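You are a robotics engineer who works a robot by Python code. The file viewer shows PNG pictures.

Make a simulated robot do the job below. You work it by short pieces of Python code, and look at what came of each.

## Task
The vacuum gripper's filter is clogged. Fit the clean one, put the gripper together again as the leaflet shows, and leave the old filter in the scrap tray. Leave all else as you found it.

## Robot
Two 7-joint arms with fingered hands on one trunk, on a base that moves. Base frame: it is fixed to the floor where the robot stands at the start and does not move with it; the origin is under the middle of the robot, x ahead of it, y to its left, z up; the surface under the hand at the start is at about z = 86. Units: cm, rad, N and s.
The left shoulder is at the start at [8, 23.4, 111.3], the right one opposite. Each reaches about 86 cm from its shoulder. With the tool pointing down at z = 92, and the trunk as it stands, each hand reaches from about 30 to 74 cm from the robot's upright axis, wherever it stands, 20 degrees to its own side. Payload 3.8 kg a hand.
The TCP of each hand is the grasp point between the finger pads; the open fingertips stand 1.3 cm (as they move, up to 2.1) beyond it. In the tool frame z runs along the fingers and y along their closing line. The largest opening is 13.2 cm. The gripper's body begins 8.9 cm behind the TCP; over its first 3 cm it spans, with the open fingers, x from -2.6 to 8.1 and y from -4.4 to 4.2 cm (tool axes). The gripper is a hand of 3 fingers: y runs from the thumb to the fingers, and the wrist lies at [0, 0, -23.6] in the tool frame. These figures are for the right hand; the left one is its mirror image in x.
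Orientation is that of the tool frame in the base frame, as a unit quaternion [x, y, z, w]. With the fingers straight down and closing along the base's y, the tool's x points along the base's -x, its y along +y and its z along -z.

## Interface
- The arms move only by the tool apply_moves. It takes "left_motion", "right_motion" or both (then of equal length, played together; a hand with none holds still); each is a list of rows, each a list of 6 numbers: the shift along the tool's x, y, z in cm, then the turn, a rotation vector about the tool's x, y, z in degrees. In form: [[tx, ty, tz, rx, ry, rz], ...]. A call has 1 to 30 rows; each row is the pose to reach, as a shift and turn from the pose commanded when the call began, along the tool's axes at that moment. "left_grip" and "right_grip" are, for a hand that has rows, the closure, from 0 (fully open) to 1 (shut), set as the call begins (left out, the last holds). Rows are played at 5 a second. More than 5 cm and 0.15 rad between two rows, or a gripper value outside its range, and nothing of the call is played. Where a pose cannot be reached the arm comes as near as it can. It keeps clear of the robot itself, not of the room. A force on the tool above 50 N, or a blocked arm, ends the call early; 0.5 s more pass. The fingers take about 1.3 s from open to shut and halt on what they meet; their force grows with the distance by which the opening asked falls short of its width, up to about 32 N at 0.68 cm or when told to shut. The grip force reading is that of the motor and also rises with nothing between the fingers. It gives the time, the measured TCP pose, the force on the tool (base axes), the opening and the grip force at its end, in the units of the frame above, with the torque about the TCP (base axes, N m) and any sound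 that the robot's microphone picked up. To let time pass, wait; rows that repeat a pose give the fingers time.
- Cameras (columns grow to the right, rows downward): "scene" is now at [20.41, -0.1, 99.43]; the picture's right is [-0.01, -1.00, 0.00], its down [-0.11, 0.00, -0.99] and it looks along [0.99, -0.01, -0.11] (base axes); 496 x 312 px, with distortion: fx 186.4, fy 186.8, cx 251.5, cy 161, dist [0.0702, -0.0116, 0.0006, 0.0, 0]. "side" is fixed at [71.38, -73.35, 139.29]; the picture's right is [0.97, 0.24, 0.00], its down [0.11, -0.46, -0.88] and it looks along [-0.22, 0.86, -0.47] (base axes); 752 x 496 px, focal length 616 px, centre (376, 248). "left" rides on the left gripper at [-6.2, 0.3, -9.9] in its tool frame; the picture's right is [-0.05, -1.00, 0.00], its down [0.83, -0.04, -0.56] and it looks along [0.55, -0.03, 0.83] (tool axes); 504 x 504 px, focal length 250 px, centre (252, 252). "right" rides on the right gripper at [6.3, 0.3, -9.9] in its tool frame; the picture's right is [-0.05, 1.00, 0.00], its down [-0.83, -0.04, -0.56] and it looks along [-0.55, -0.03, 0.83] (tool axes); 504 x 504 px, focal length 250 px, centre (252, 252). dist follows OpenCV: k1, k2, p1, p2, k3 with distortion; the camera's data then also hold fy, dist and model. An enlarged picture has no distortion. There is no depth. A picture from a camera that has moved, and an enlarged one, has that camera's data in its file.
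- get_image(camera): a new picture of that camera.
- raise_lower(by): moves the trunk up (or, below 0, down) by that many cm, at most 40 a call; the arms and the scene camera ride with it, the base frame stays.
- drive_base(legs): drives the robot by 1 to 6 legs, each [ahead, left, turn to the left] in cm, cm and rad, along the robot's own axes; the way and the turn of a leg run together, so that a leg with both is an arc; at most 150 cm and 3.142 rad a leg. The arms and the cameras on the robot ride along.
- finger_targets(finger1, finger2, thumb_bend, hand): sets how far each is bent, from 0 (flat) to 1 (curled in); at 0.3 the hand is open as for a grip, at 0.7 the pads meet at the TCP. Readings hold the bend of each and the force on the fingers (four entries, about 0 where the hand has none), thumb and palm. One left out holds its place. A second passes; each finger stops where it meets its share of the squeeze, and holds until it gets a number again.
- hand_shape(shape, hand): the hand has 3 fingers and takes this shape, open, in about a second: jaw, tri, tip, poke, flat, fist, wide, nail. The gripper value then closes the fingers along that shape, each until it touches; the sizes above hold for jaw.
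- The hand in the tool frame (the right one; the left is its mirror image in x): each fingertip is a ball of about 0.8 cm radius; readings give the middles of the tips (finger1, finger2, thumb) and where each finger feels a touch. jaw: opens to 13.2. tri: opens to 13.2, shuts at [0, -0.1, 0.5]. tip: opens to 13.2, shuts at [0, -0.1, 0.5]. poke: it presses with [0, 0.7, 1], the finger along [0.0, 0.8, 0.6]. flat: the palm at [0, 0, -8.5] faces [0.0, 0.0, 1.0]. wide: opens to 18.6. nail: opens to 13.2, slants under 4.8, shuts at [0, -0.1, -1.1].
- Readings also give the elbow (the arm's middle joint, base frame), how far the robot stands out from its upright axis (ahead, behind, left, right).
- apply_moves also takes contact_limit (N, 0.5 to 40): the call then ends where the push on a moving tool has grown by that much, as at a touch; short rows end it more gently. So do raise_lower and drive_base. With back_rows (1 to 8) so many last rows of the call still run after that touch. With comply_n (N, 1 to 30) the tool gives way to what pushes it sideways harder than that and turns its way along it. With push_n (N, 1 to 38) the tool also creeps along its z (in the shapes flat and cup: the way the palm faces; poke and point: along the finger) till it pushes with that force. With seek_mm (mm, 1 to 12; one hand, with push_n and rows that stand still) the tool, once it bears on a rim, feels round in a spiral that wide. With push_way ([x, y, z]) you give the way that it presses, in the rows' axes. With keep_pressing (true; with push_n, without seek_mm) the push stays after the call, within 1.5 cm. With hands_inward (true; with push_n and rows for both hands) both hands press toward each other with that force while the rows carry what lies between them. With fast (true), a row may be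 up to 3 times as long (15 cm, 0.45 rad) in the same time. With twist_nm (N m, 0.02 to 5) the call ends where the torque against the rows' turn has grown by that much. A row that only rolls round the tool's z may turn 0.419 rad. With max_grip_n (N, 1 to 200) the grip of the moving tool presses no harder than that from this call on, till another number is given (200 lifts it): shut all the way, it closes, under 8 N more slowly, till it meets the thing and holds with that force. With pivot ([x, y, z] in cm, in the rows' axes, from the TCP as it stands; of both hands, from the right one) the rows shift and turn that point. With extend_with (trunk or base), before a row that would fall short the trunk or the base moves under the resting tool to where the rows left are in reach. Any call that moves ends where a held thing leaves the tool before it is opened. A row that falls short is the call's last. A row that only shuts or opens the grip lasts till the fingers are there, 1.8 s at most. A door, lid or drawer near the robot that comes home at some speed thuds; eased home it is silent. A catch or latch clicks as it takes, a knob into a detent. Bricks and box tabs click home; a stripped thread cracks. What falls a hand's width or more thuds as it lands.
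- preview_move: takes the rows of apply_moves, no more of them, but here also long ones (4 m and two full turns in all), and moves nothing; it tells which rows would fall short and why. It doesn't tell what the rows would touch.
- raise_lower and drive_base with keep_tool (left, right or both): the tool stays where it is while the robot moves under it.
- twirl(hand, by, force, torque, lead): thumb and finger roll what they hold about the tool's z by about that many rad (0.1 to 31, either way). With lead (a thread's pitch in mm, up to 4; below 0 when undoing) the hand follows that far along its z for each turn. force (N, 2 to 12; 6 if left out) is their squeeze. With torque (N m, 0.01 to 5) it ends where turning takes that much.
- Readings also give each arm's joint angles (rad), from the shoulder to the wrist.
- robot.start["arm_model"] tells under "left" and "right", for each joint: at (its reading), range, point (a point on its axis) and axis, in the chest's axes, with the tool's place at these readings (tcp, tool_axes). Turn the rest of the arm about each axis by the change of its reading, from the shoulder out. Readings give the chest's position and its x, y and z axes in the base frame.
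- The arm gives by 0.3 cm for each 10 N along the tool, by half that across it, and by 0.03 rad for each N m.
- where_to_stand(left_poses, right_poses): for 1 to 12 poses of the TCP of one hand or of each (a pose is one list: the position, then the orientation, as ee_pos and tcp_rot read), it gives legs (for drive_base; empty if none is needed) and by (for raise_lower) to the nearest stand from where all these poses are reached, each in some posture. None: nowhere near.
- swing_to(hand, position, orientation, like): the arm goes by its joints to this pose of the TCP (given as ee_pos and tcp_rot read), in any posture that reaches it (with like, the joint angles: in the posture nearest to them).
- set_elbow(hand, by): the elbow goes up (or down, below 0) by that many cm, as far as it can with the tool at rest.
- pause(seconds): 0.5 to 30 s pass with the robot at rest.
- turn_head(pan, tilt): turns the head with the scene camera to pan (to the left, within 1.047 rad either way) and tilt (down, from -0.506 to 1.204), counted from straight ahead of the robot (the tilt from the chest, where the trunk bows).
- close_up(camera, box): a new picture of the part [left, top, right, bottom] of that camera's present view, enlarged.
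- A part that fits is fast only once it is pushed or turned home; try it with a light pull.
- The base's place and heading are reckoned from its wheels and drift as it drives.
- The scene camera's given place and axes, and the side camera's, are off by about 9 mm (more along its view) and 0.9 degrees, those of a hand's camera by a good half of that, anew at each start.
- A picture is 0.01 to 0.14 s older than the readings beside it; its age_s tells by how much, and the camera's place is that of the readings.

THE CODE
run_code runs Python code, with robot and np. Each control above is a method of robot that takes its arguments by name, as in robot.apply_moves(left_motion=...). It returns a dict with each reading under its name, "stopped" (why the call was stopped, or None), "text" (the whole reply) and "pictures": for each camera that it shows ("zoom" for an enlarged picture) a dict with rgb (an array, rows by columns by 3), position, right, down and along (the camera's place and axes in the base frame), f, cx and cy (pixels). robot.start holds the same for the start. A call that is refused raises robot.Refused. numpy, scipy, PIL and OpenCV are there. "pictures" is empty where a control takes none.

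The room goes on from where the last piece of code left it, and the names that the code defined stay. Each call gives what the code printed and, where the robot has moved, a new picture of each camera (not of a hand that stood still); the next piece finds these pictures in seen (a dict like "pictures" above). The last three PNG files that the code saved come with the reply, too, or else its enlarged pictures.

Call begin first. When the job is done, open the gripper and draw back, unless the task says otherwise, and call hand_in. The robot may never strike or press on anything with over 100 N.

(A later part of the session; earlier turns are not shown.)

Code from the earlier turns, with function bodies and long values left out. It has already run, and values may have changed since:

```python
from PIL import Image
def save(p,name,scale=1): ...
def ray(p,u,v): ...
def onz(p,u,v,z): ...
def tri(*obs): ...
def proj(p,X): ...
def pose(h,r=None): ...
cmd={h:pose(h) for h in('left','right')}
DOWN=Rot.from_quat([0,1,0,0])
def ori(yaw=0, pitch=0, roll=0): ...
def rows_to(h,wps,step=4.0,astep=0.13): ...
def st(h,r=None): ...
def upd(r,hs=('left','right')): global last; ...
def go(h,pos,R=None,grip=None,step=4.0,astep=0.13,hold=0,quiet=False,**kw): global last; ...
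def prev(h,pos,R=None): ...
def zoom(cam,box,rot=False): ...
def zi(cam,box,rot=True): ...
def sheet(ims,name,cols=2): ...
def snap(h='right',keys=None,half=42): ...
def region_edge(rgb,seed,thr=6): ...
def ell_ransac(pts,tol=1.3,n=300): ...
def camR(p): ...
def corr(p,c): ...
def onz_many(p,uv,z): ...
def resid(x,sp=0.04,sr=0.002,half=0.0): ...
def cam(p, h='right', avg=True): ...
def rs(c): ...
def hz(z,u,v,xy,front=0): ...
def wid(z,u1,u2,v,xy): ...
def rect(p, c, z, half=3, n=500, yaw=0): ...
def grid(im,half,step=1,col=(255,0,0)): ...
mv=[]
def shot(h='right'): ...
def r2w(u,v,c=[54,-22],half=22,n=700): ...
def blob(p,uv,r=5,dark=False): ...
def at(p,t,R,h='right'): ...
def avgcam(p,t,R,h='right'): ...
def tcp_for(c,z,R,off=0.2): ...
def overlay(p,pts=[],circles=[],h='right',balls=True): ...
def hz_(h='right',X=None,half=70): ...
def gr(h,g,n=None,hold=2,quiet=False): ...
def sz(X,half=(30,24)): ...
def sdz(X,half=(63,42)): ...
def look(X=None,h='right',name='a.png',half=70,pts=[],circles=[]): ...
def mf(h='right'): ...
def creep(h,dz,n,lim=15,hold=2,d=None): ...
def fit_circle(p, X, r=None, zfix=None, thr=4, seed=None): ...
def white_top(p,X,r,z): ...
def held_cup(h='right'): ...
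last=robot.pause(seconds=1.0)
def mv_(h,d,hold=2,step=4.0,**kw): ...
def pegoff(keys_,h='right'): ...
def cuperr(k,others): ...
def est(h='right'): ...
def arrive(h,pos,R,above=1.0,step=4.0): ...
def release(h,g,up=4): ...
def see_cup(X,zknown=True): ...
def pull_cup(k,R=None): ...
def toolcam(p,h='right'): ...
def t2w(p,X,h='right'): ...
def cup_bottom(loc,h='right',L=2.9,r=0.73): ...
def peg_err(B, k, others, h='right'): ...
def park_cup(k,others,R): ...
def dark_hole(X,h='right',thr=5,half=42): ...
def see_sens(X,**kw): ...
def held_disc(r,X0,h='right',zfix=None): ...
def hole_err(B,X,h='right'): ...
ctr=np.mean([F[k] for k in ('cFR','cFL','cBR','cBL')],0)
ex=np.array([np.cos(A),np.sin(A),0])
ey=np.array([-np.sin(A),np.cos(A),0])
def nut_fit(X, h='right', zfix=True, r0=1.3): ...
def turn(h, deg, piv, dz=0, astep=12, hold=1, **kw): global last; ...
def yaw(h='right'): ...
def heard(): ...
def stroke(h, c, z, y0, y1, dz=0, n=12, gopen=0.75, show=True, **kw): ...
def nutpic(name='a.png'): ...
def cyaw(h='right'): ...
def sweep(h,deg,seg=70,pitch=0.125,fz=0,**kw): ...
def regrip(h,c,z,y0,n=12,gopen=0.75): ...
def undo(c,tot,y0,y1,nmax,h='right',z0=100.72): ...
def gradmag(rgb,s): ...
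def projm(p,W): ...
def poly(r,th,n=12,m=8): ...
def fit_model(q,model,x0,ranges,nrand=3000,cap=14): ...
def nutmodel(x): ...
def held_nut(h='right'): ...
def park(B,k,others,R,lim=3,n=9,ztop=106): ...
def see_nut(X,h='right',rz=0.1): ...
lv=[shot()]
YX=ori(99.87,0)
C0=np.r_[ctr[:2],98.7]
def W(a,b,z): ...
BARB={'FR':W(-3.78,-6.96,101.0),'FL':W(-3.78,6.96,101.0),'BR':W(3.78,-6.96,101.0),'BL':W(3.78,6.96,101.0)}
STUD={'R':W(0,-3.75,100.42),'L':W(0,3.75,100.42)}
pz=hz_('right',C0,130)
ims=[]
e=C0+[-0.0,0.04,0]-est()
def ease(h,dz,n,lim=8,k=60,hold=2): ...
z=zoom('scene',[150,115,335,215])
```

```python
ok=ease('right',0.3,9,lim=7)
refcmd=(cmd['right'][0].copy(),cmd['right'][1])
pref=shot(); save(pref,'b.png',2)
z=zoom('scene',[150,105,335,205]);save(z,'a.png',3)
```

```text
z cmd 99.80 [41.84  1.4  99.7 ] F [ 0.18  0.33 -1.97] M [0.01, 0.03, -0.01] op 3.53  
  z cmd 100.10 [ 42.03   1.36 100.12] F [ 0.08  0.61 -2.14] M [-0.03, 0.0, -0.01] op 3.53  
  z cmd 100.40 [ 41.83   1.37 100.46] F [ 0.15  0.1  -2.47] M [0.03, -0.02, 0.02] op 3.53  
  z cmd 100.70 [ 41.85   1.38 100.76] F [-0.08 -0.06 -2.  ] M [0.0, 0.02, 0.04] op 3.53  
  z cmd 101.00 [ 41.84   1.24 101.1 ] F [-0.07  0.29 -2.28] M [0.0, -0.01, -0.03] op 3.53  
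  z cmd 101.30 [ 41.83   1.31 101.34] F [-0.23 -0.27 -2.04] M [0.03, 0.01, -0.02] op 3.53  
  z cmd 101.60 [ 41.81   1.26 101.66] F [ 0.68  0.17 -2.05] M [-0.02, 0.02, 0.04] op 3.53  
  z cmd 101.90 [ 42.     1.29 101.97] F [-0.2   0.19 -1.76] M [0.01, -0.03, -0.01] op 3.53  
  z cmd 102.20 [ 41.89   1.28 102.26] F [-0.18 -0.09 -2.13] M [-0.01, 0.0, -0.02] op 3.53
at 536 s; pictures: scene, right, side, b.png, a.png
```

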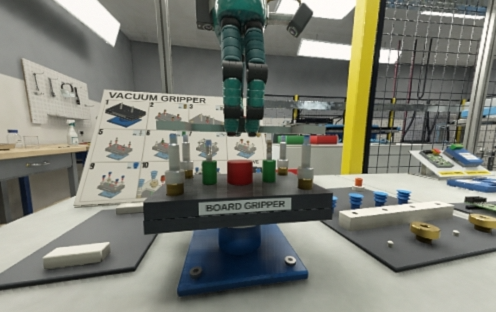

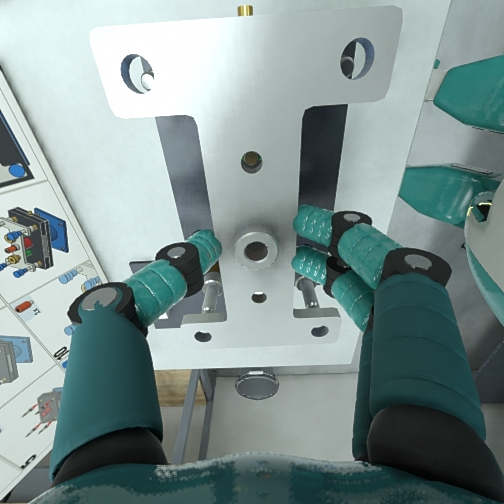

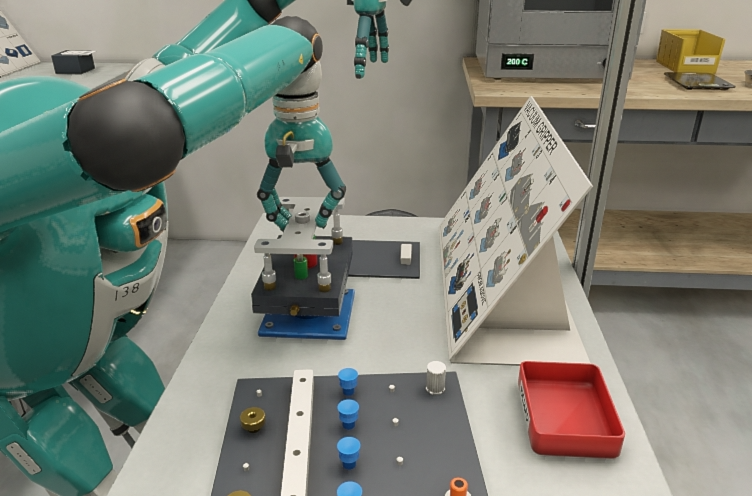

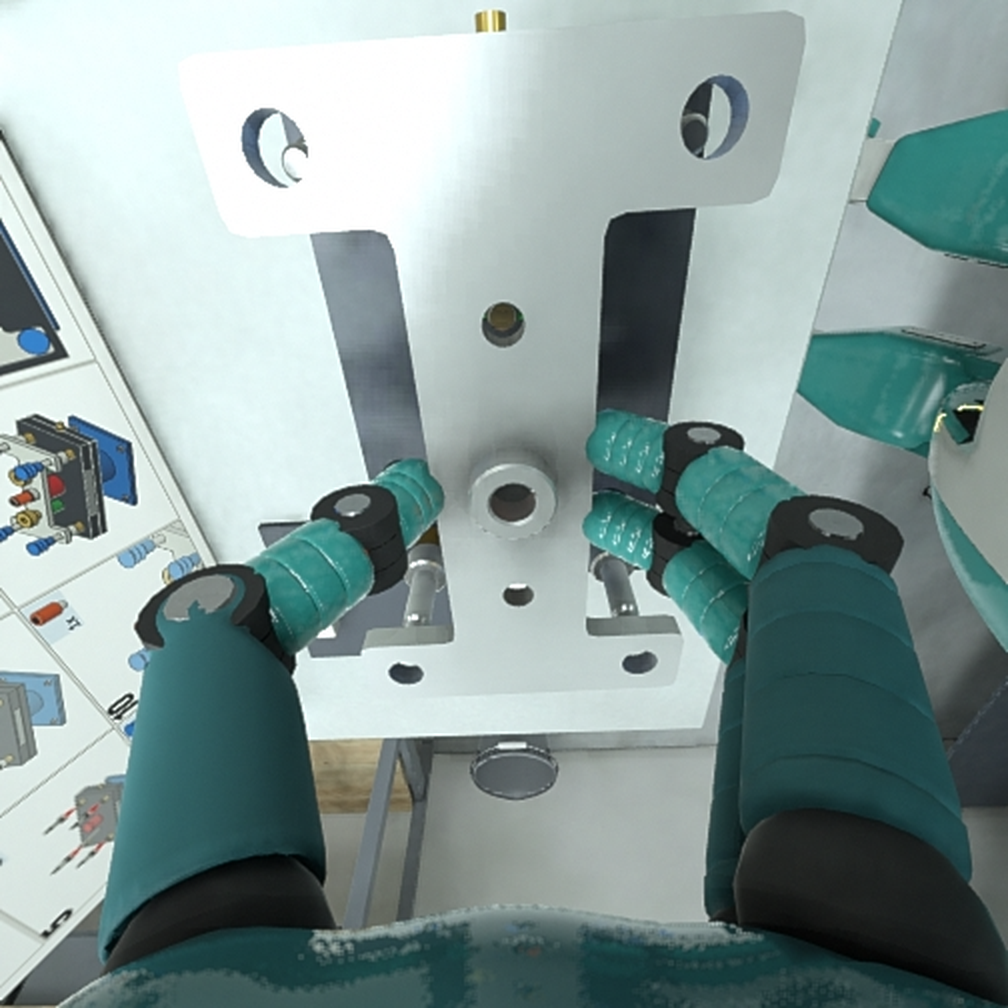

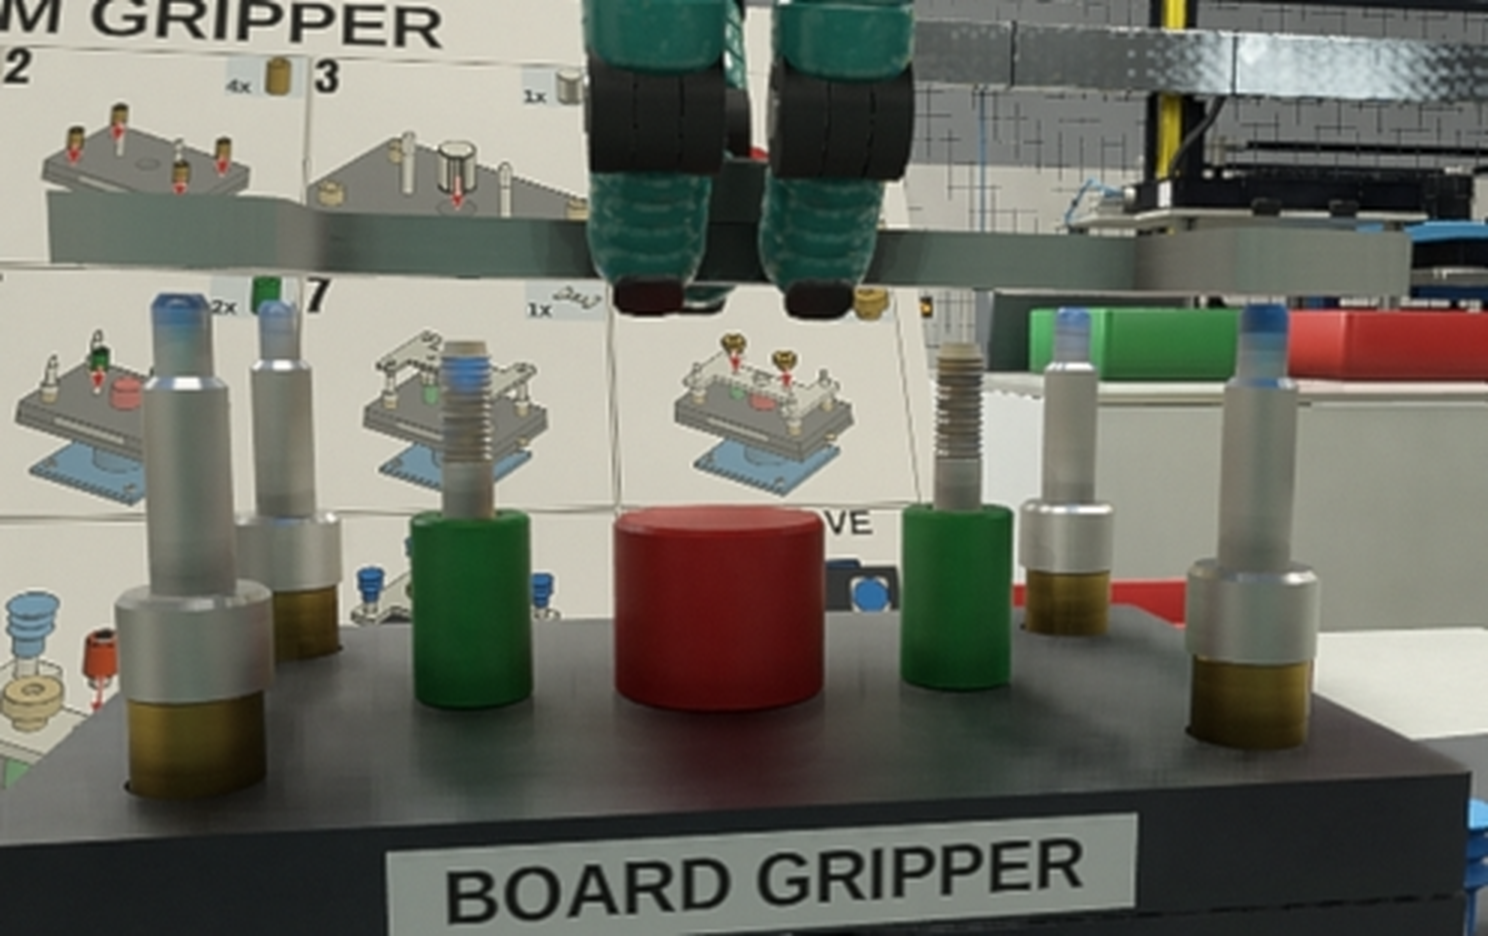

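```python
mv_('right',[0,0,3],step=1.5,hold=0)
RB=ori(10,0); PB=np.array([46.0,20.3,0])-RB.apply([0.2,0.07,0])
go('right',[44,18,105.5],None,step=2.5)
go('right',[PB[0],PB[1],105],RB,step=2,astep=0.1); print(last['right_elbow'])
go('right',[PB[0],PB[1],97],RB,step=2); print(last['right_elbow'])
assert last['right_elbow'][2]>112
go('right',[PB[0],PB[1],92],RB,step=1.5,hold=2); print(last['right_elbow'])
```

```text
right t=539.3 pos [ 44.01  17.94 105.36] ypr [99.66 -0.07 -0.09] F [-0.5, 0.2, -2.4] M [-0.03, -0.03, -0.02] open 3.49 gf 28.2 stop: None
right t=542.9 pos [ 46.28  20.35 105.08] ypr [10.1  -0.1  -0.12] F [0.5, 1.0, -1.8] M [-0.02, -0.03, 0.02] open 3.49 gf 28.5 stop: None
[32.44, -5.91, 123.62]
right t=544.8 pos [46.32 20.46 97.26] ypr [10.21  0.    0.  ] F [0.0, -0.4, -1.4] M [0.0, 0.01, 0.02] open 3.49 gf 27.3 stop: None
[34.73, -6.98, 120.39]
right t=546.1 pos [46.37 20.26 92.22] ypr [10.21  0.    0.  ] F [-0.4, -0.3, -1.6] M [0.03, -0.03, 0.0] open 3.49 gf 28.1 stop: None
[35.44, -7.42, 117.88]
at 546 s; pictures: scene, right, side
```

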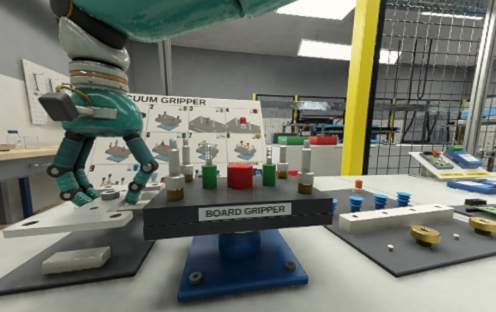

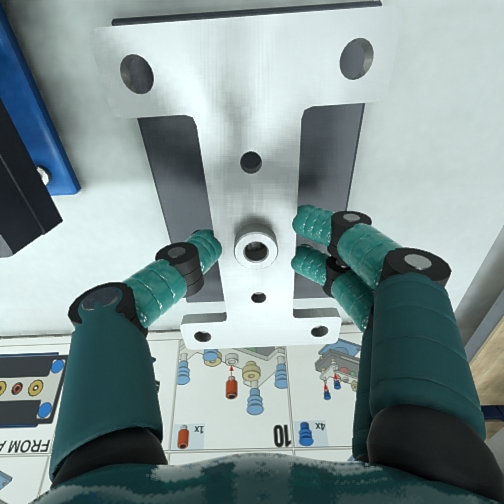

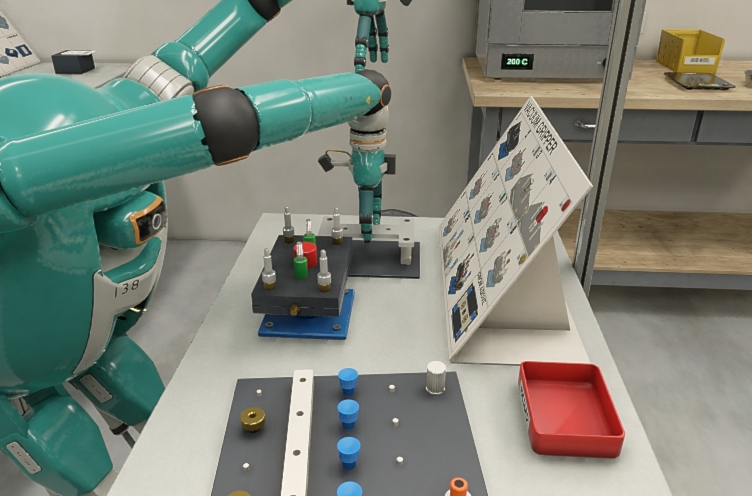

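```python
mv_('right',[-0.1,0,-2.6],step=0.7)
creep('right',-0.15,9,lim=2.9)
f=mf();print(f)
look(half=160);
```

```text
z cmd 89.25 [46.21 20.18 89.31] F [-0.07  0.19 -1.85] op 3.41 gf 28.0  
  z cmd 89.10 [46.35 20.31 89.25] F [ 0.21 -0.37 -2.38] op 3.43 gf 27.7  
  z cmd 88.95 [46.35 20.33 89.19] F [-0.07 -0.01 -2.32] op 3.45 gf 27.9  
  z cmd 88.80 [46.35 20.36 88.98] F [-0.41 -0.2  -1.72] op 3.45 gf 27.6  
  z cmd 88.65 [46.18 20.35 88.96] F [0.41 0.3  0.78] op 3.45 gf 27.4  
  z cmd 88.50 [46.18 20.35 88.91] F [-0.21  0.04  3.37] op 3.47 gf 27.5  
[-0.21  0.04  3.37]
at 552 s; pictures: scene, right, side, a.png
```

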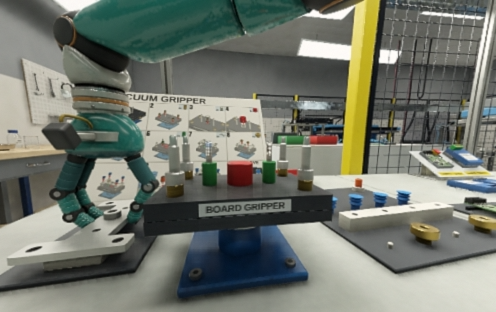

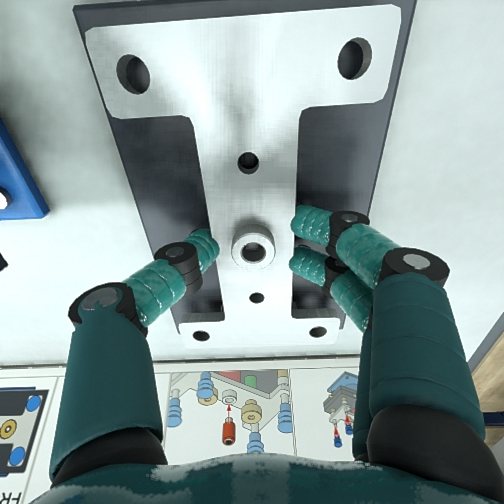

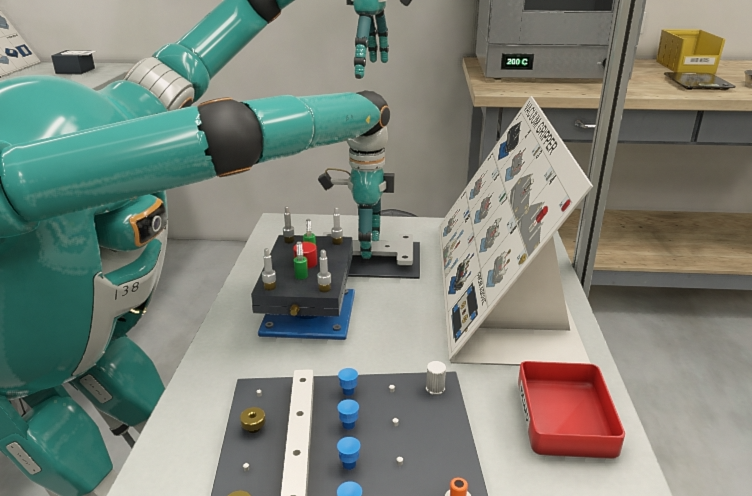

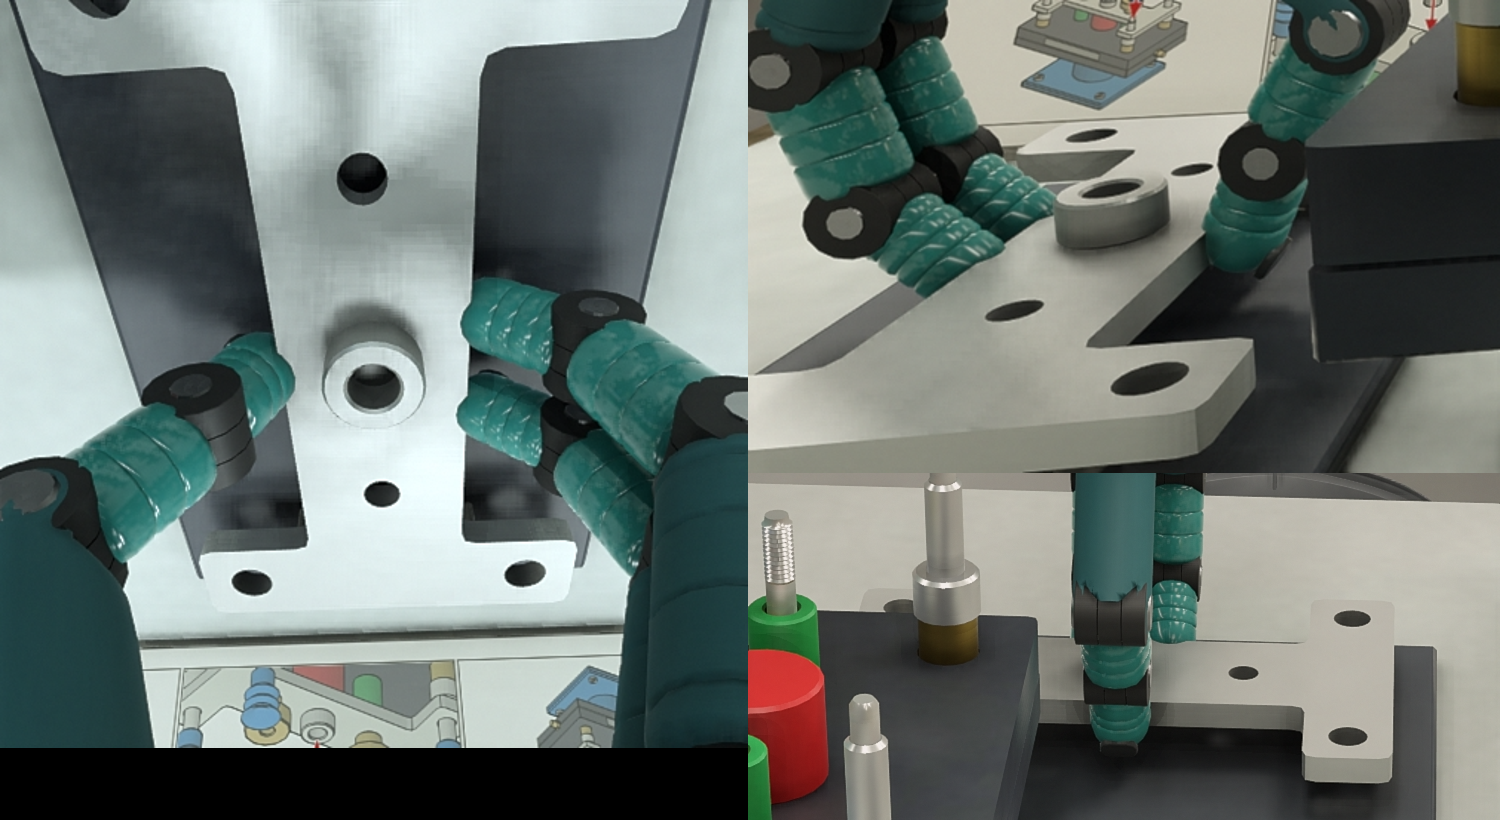

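```python
mv_('right',[0,0,0.15]); plate_cmd=(cmd['right'][0].copy(),cmd['right'][1])
release('right',0.58,4)
go('right',[PB[0],PB[1],107],RB,quiet=True)
go('right',[*C0[:2],107],YX,grip=0.68,quiet=True)
arrive('right',tcp_for(C0,102.5,YX,0.1),YX)
RED=np.r_[ctr[:2],97.8]
p=hz_('right',RED,48); c,r,n=fit_circle(p,RED,r=1.5,zfix=97.8,thr=3); print(c,r,n)
def landmarks(p=None,h='right',ks=None,show=False):
    # offset of the seen stud tops from the model
    out=[];ims=[]
    for k,X in (ks or STUD).items():
        X=np.r_[X[:2],100.47] if k in STUD else np.r_[X[:2],101.05]; r0=0.30 if k in STUD else 0.235
        p=hz_(h,X,42); x,s,im=fit_model(p,lambda x:poly(r0,0,24,2)+[x[0],x[1],X[2]],X[:2],[0.3,0.3],400,cap=8)
        out.append(x-X[:2]); ims.append(im); print('   ',k,x-X[:2],'%.1f'%s)
    return np.array(out),ims
o,ims=landmarks()
sheet([overlay(p,[c],[(c,r)],balls=False)]+ims,'a.png',3)
```

```text
released: open 5.5 F [0.2  0.16 0.39]
[41.82  1.2  97.8 ] 1.5534507934677086 70
    R [-0.07 -0.01] 7.9
    L [-0.07  0.03] 7.2
at 562 s; pictures: scene, right, side, a.png
```

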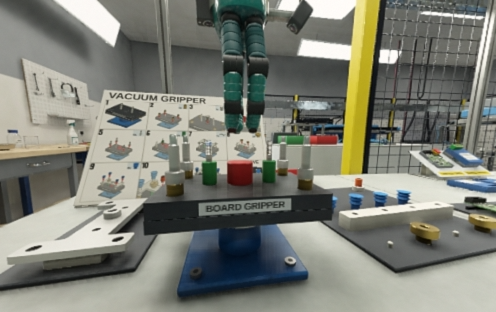

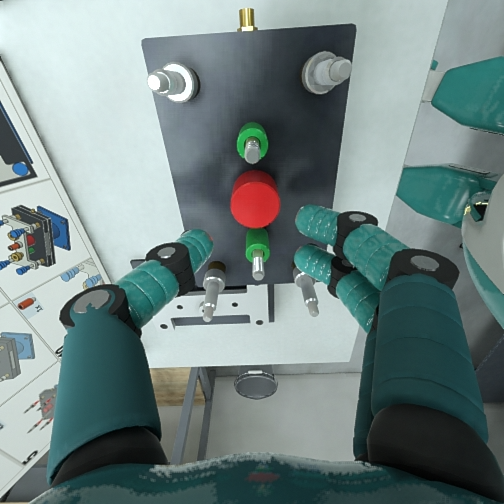

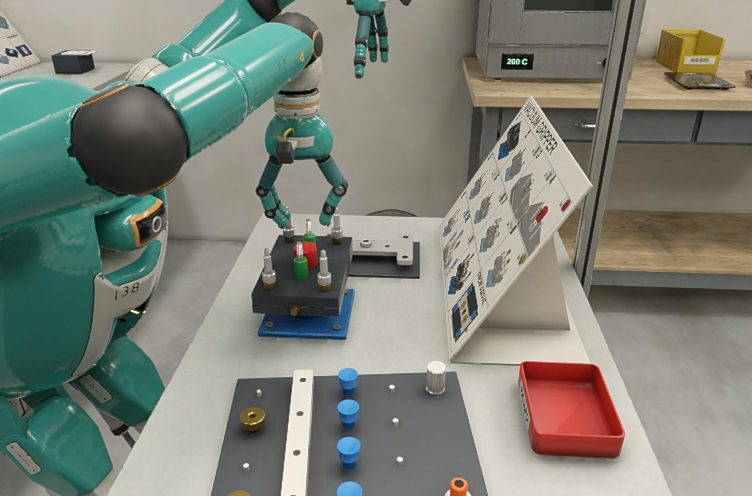

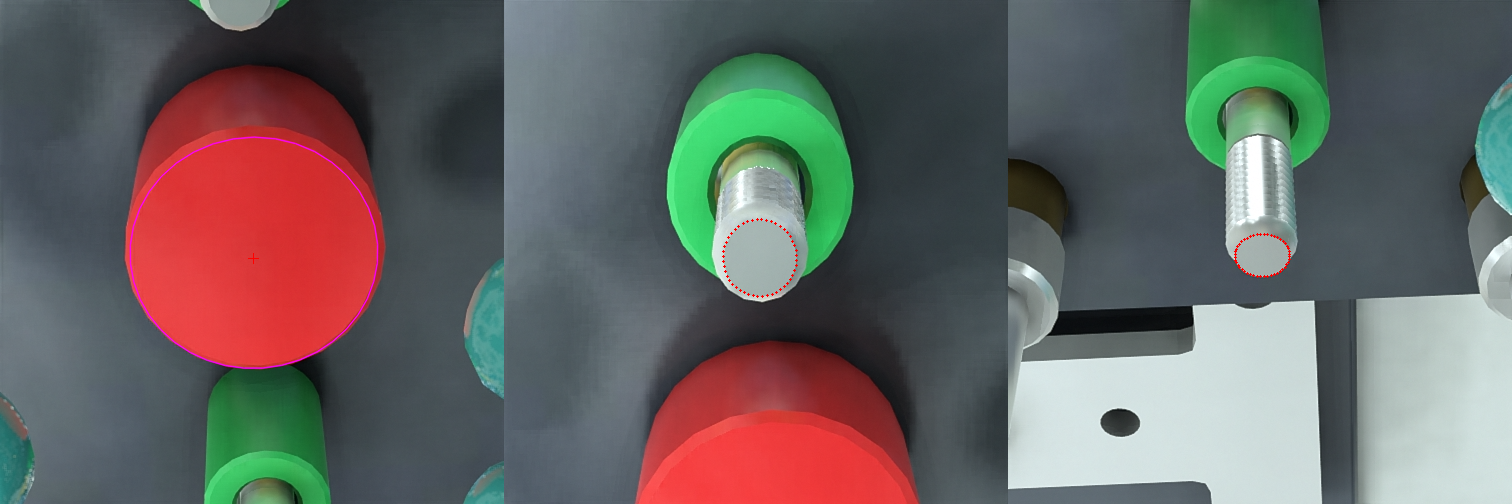

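```python
e=tcp_for(c,0,YX,0.1)-est(); print(e[:2])
mv_('right',[e[0]*0.7,e[1]*0.7,97.25-102.5],step=0.8,hold=2); st('right')
gr('right',1.0,14,hold=6); print(mf())
ok=ease('right',0.25,5,lim=10)
z=zoom('scene',[190,135,290,205]);save(z,'a.png',2)
```

```text
[-0.04  0.02]
right t=563.7 pos [42.21  1.21 97.27] ypr [99.82 -0.09  0.07] F [0.7, 0.2, 0.9] M [0.05, 0.01, -0.01] open 4.2 gf 0.1 stop: None
right t=566.1 pos [42.22  1.21 97.28] ypr [99.82 -0.09  0.07] F [0.2, 0.5, 0.7] M [-0.02, 0.0, -0.01] open 2.62 gf 14.4 stop: None
   tips [[1.23, 2.14, 0.49], [-1.25, 2.06, 0.55], [-0.06, -1.92, 0.24]] [5.7, 5.8, 0.0, 0.0, 11.6, 0.0]
[ 0.17 -0.04  0.13]
  z cmd 97.50 [42.28  1.28 97.65] F [0.   0.39 0.08] M [-0.01, 0.0, -0.04] op 2.62  
  z cmd 97.75 [42.16  1.22 97.91] F [-0.3  -0.08 -0.35] M [0.02, 0.02, 0.0] op 2.62  
  z cmd 98.00 [42.14  1.23 98.14] F [ 0.   -0.18 -0.32] M [-0.02, 0.0, 0.0] op 2.62  
  z cmd 98.25 [42.02  1.16 98.42] F [ 0.41  0.25 -0.34] M [-0.01, 0.0, -0.01] op 2.62  
  z cmd 98.50 [42.17  1.17 98.66] F [-0.3   0.09 -0.28] M [0.0, 0.0, 0.01] op 2.53
at 570 s; pictures: scene, right, side, a.png
```

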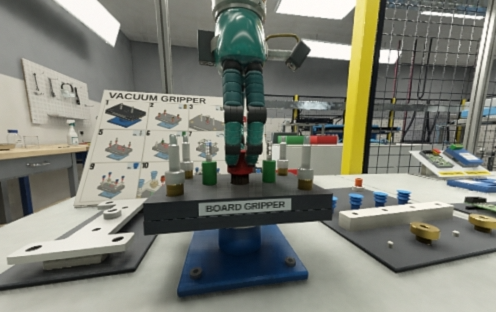

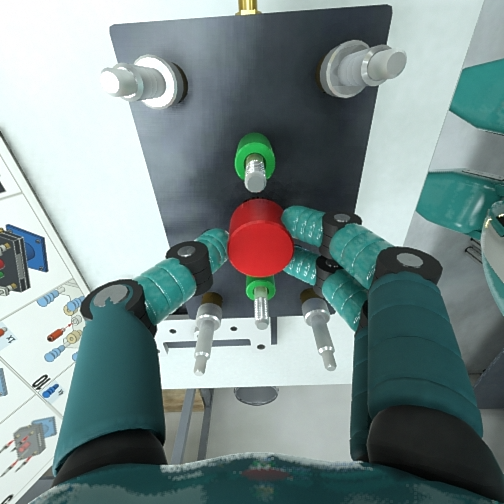

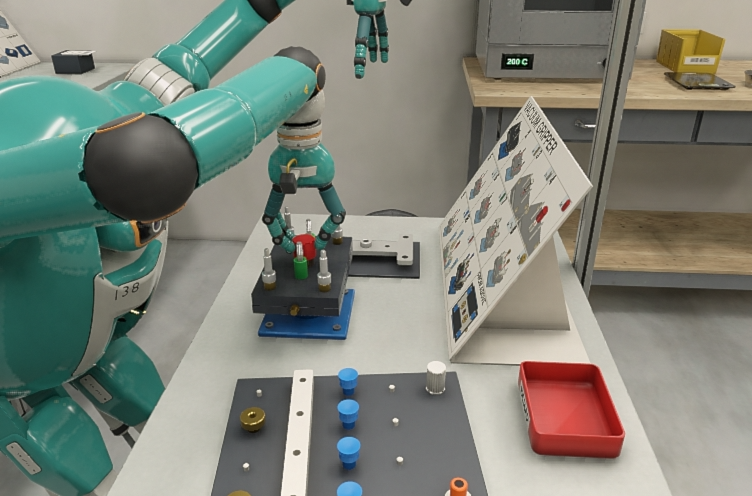

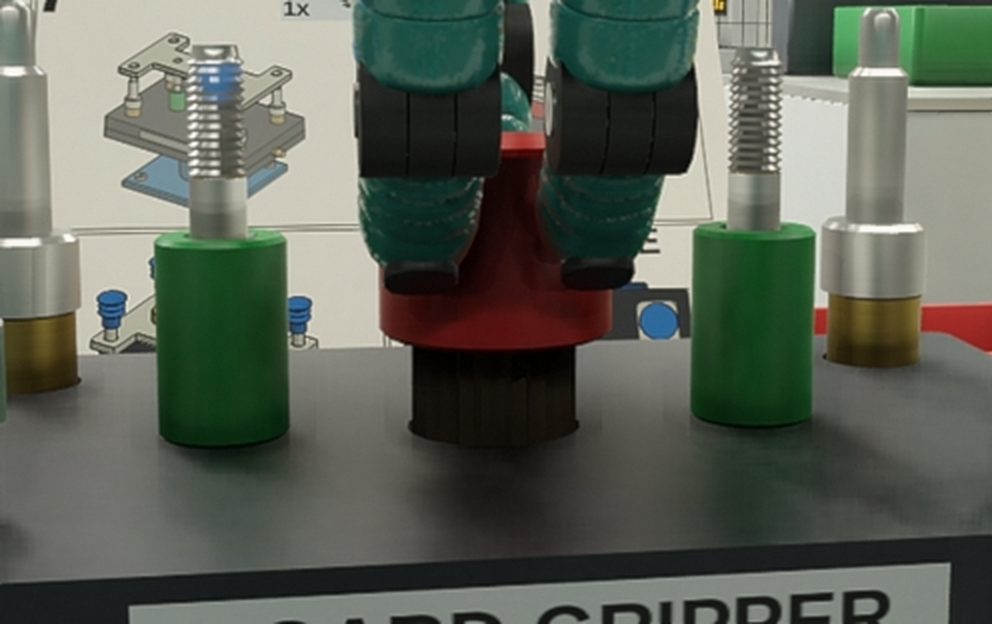

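```python
ok=ease('right',0.35,5,lim=10)
z=zoom('scene',[190,125,290,205]);save(z,'b.png',2)
def redmodel(x): return np.concatenate([poly(1.53,x[3],24,2),poly(1.6,x[3],24,2)[[0,1,2,3,4,5,42,43,44,45,46,47]]+[0,0,2.6]])+x[:3]
mv_('right',[0,0,5.5],step=1.5,hold=0)
R=ori(60,0)
go('right',[58,-16,105],R,quiet=True)
RP=np.array([66.0,-20.8,0])
go('right',tcp_for(RP,92,R,0.3),R,quiet=True)
mv_('right',[0,0,-2.6],step=0.8)
creep('right',-0.15,9,lim=2.0)
look();
```

```text
z cmd 98.85 [42.16  1.21 99.11] F [ 0.11 -0.07 -0.18] M [-0.01, 0.01, 0.01] op 2.52  
  z cmd 99.20 [42.1   1.11 99.42] F [-0.31  0.23  0.44] M [0.02, 0.01, 0.02] op 2.52  
  z cmd 99.55 [42.14  1.21 99.58] F [-0.13 -0.04 -0.02] M [-0.01, 0.0, 0.01] op 2.52  
  z cmd 99.90 [ 42.02   1.2  100.09] F [ 0.01 -0.49 -0.41] M [-0.04, -0.01, 0.04] op 2.52  
  z cmd 100.25 [ 41.92   1.18 100.35] F [ 0.24 -0.1  -0.17] M [0.02, -0.02, -0.03] op 2.52  
  z cmd 89.25 [ 66.4  -20.85  89.3 ] F [ 0.12 -0.47 -0.07] op 2.52 gf 13.9  
  z cmd 89.10 [ 66.45 -20.83  89.14] F [ 0.32 -0.62 -0.26] op 2.52 gf 13.7  
  z cmd 88.95 [ 66.45 -20.94  89.1 ] F [ 0.37 -0.7  -0.22] op 2.52 gf 13.9  
  z cmd 88.80 [ 66.46 -20.95  88.94] F [ 0.04 -0.05  0.32] op 2.52 gf 13.6  
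  z cmd 88.65 [ 66.45 -20.94  88.92] F [-0.31 -0.19  2.17] op 2.53 gf 13.9
at 583 s; pictures: scene, right, side, b.png, a.png
```

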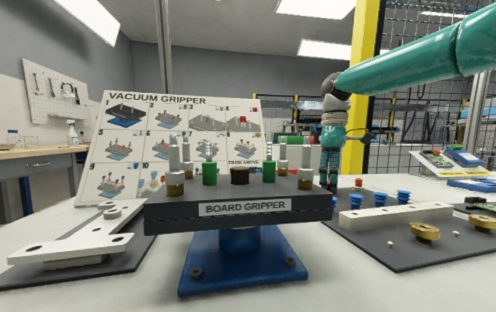

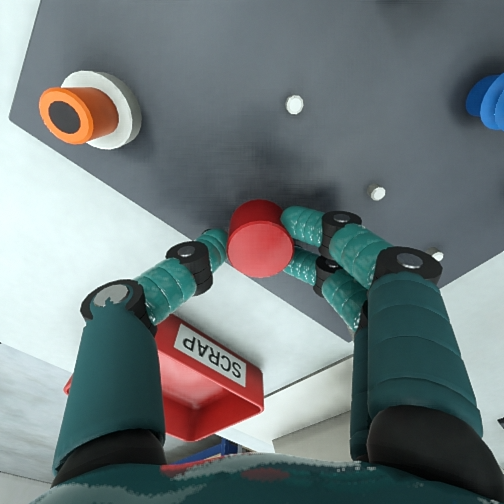

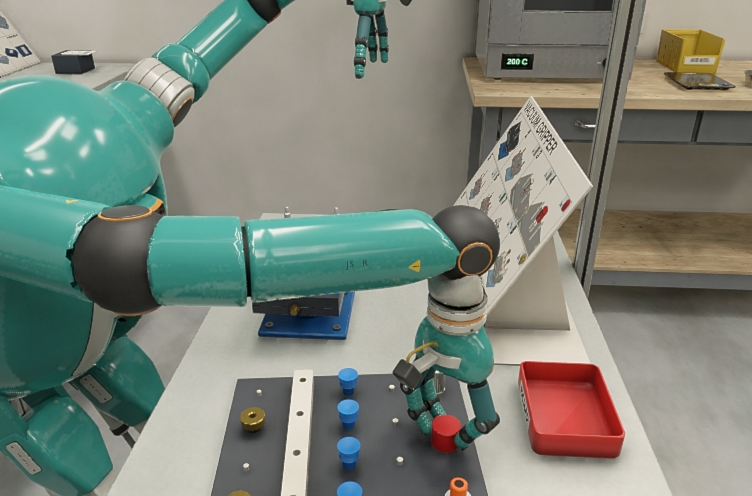

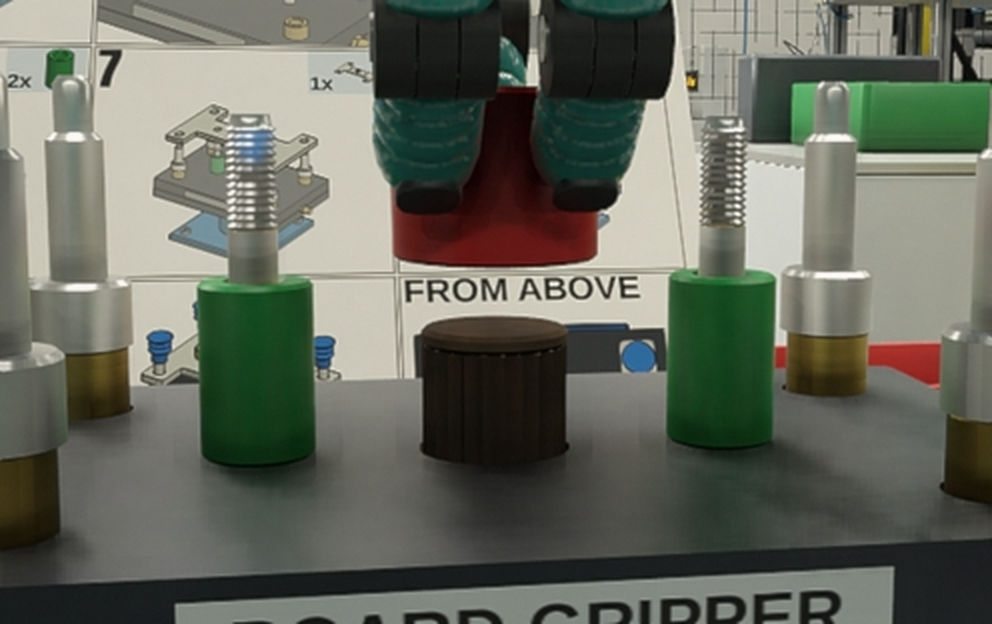

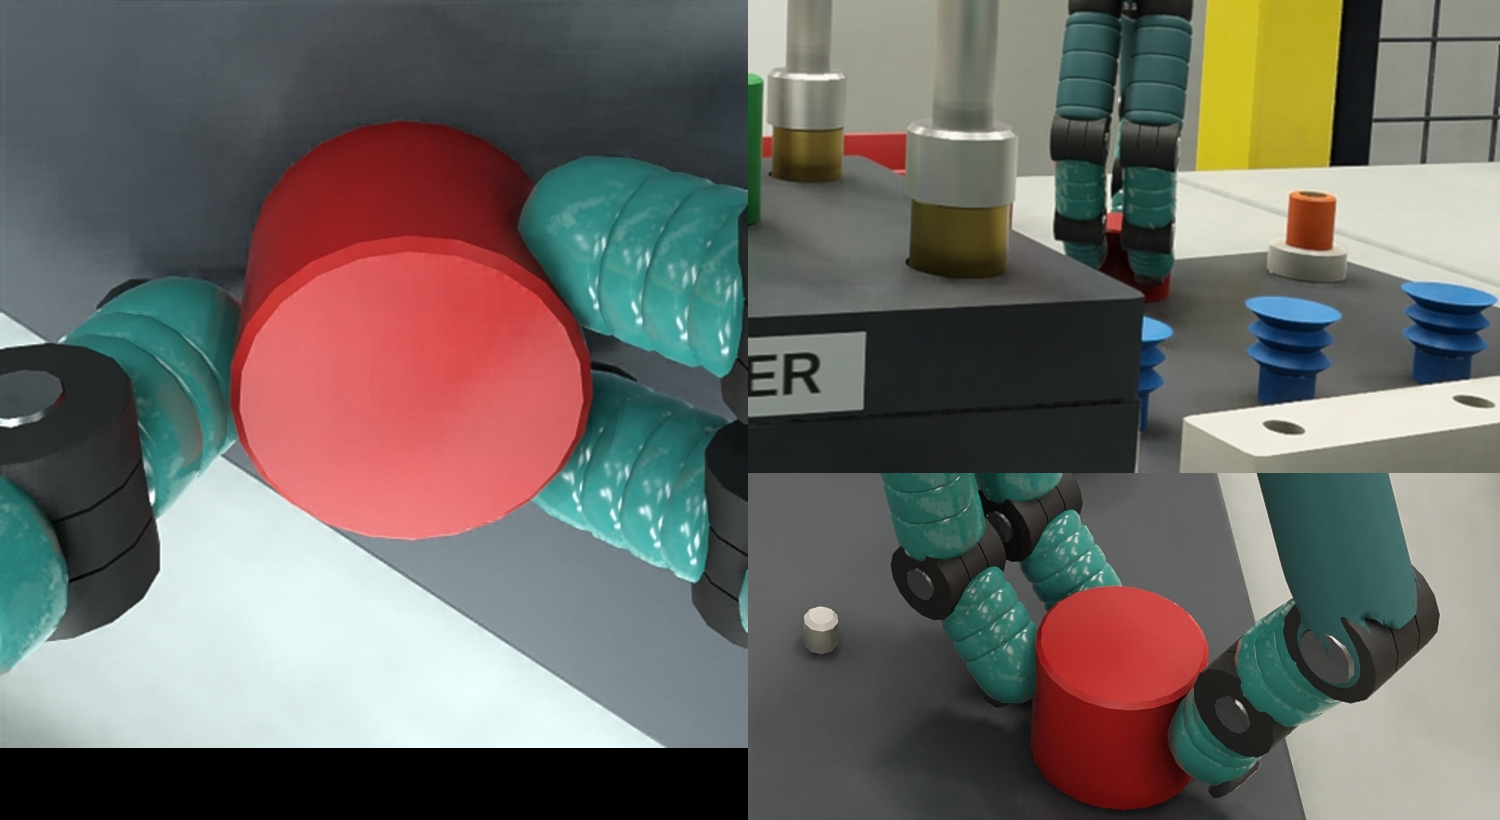

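```python
mv_('right',[0,0,0.08]); red_cmd=(cmd['right'][0].copy(),cmd['right'][1])
release('right',0.66,4)
go('right',[63,-20,100],None,quiet=True,hold=1); tv=shot()
go('right',[56,-15,107],None,quiet=True)
go('right',[*C0[:2],107],YX,grip=0.72,quiet=True)
arrive('right',tcp_for(C0,101.5,YX,0.2),YX)
o,ims=landmarks()
OLD=np.r_[ctr[:2],97.0]
p=hz_('right',OLD,42); c,r,n=fit_circle(p,OLD,r=1.1,zfix=97.0,thr=2.5); print(c,r,n)
sheet([overlay(p,[c],[(c,r)],balls=False),Image.fromarray(grid(rect(p,OLD,97.0,2,504,9.87),2,0.5)),Image.fromarray(grid(rect(tv,[78,-14],90,10,504),10,2))],'a.png',3)
e=tcp_for(c,0,YX,0.2)-est(); print(e[:2])
```

```text
released: open 4.43 F [0.   0.18 0.74]
    R [ 0.   -0.01] 7.6
    L [0.   0.03] 7.6
[41.88  1.22 97.  ] 1.1293138616002116 75
[-0.11  0.12]
at 592 s; pictures: scene, right, side, a.png
```

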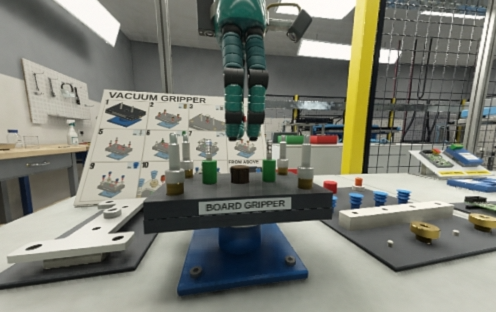

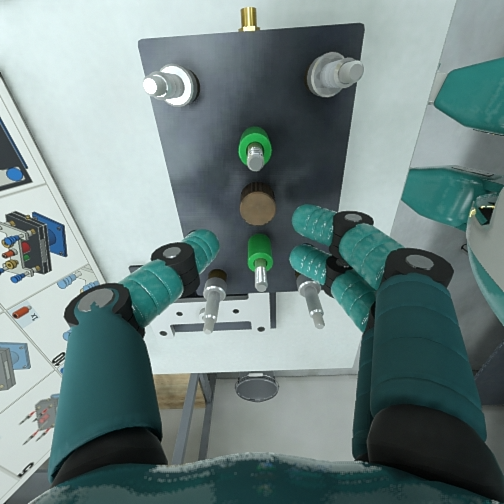

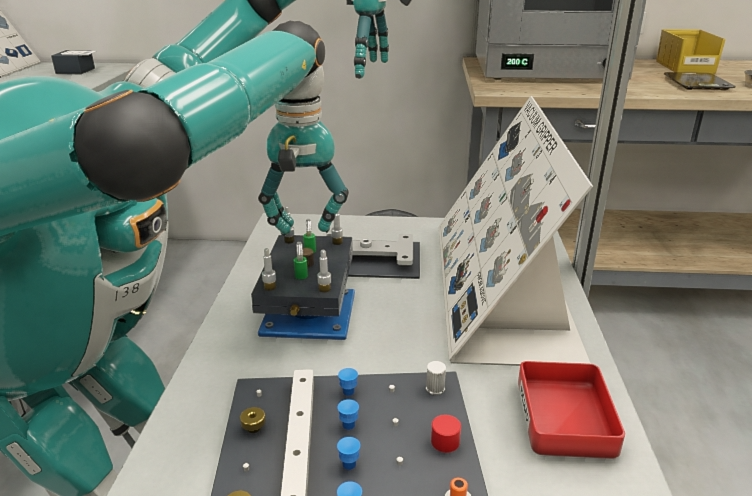

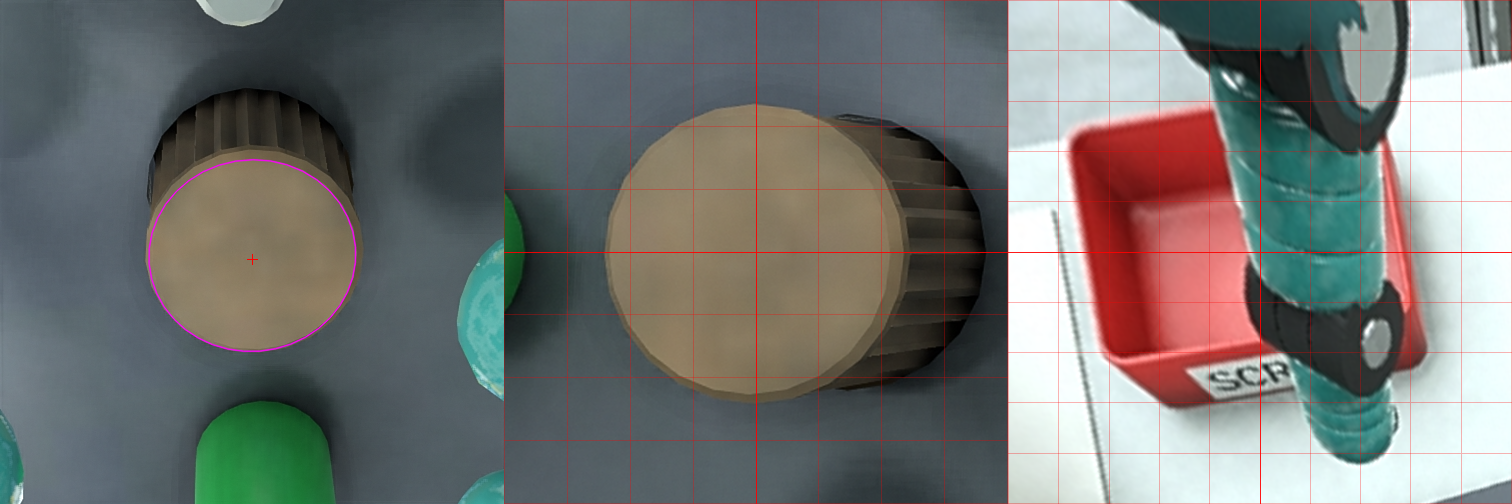

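```python
mv_('right',[e[0]*0.7,e[1]*0.7,96.85-101.5],step=0.8,hold=2); st('right')
gr('right',1.0,12,hold=6); print(mf())
ok=ease('right',0.25,8,lim=10)
z=zoom('scene',[190,125,290,205]);save(z,'b.png',2)
S1=robot.get_image(camera='side')['pictures']['side']
print(tri((S1,521,364),(mv[2],215,339)),tri((S1,531,433),(mv[2],141,309)))
for uv in [(521,363),(597,364),(624,435),(531,432)]: print(onz(S1,*uv,89.5))
```

```text
right t=593.9 pos [42.04  1.27 96.97] ypr [99.66 -0.01  0.16] F [-0.3, 0.6, 0.4] M [0.04, -0.04, -0.04] open 3.7 gf 0.1 stop: None
right t=596.5 pos [42.04  1.26 96.97] ypr [99.66 -0.01  0.16] F [-0.7, -1.6, 0.9] M [-0.04, 0.0, -0.01] open 1.82 gf 11.4 stop: None
   tips [[1.21, 1.63, 0.49], [-1.18, 1.38, 0.52], [0.0, -1.7, 0.24]] [5.0, 4.7, 0.0, 0.1, 8.7, 0.0]
[-0.57 -0.01  0.14]
  z cmd 97.10 [42.05  1.31 97.1 ] F [ 0.15 -0.18  0.02] M [-0.02, 0.03, 0.0] op 1.82  
  z cmd 97.35 [42.05  1.23 97.34] F [-0.31  0.28 -0.22] M [-0.03, -0.01, 0.01] op 1.82  
  z cmd 97.60 [42.06  1.19 97.6 ] F [-0.28 -0.12 -0.35] M [-0.03, -0.02, 0.0] op 1.82  
  z cmd 97.85 [42.15  1.25 98.02] F [-0.42  0.34 -0.11] M [0.0, 0.03, 0.01] op 1.82  
  z cmd 98.10 [42.17  1.2  98.2 ] F [-0.95  0.01  0.18] M [0.0, -0.04, 0.02] op 1.82  
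  z cmd 98.35 [42.15  1.4  98.43] F [ 0.3  -0.17  0.16] M [0.02, -0.01, 0.0] op 1.82  
  z cmd 98.60 [42.25  1.23 98.68] F [ 0.02 -0.29  0.04] M [0.02, 0.0, -0.07] op 1.78  
  z cmd 98.85 [42.22  1.28 98.92] F [-0.09 -0.05 -0.24] M [-0.05, 0.02, -0.01] op 1.71  
(array([73.9 , -7.23, 87.3 ]), [0.97, 0.97]) (array([ 75.46, -19.93,  88.1 ]), [0.7, 0.7])
[74.09 -8.37 89.5 ]
[83.46 -6.22 89.5 ]
[ 85.56 -18.3   89.5 ]
[ 75.66 -20.33  89.5 ]
at 602 s; pictures: scene, right, side, b.png
```

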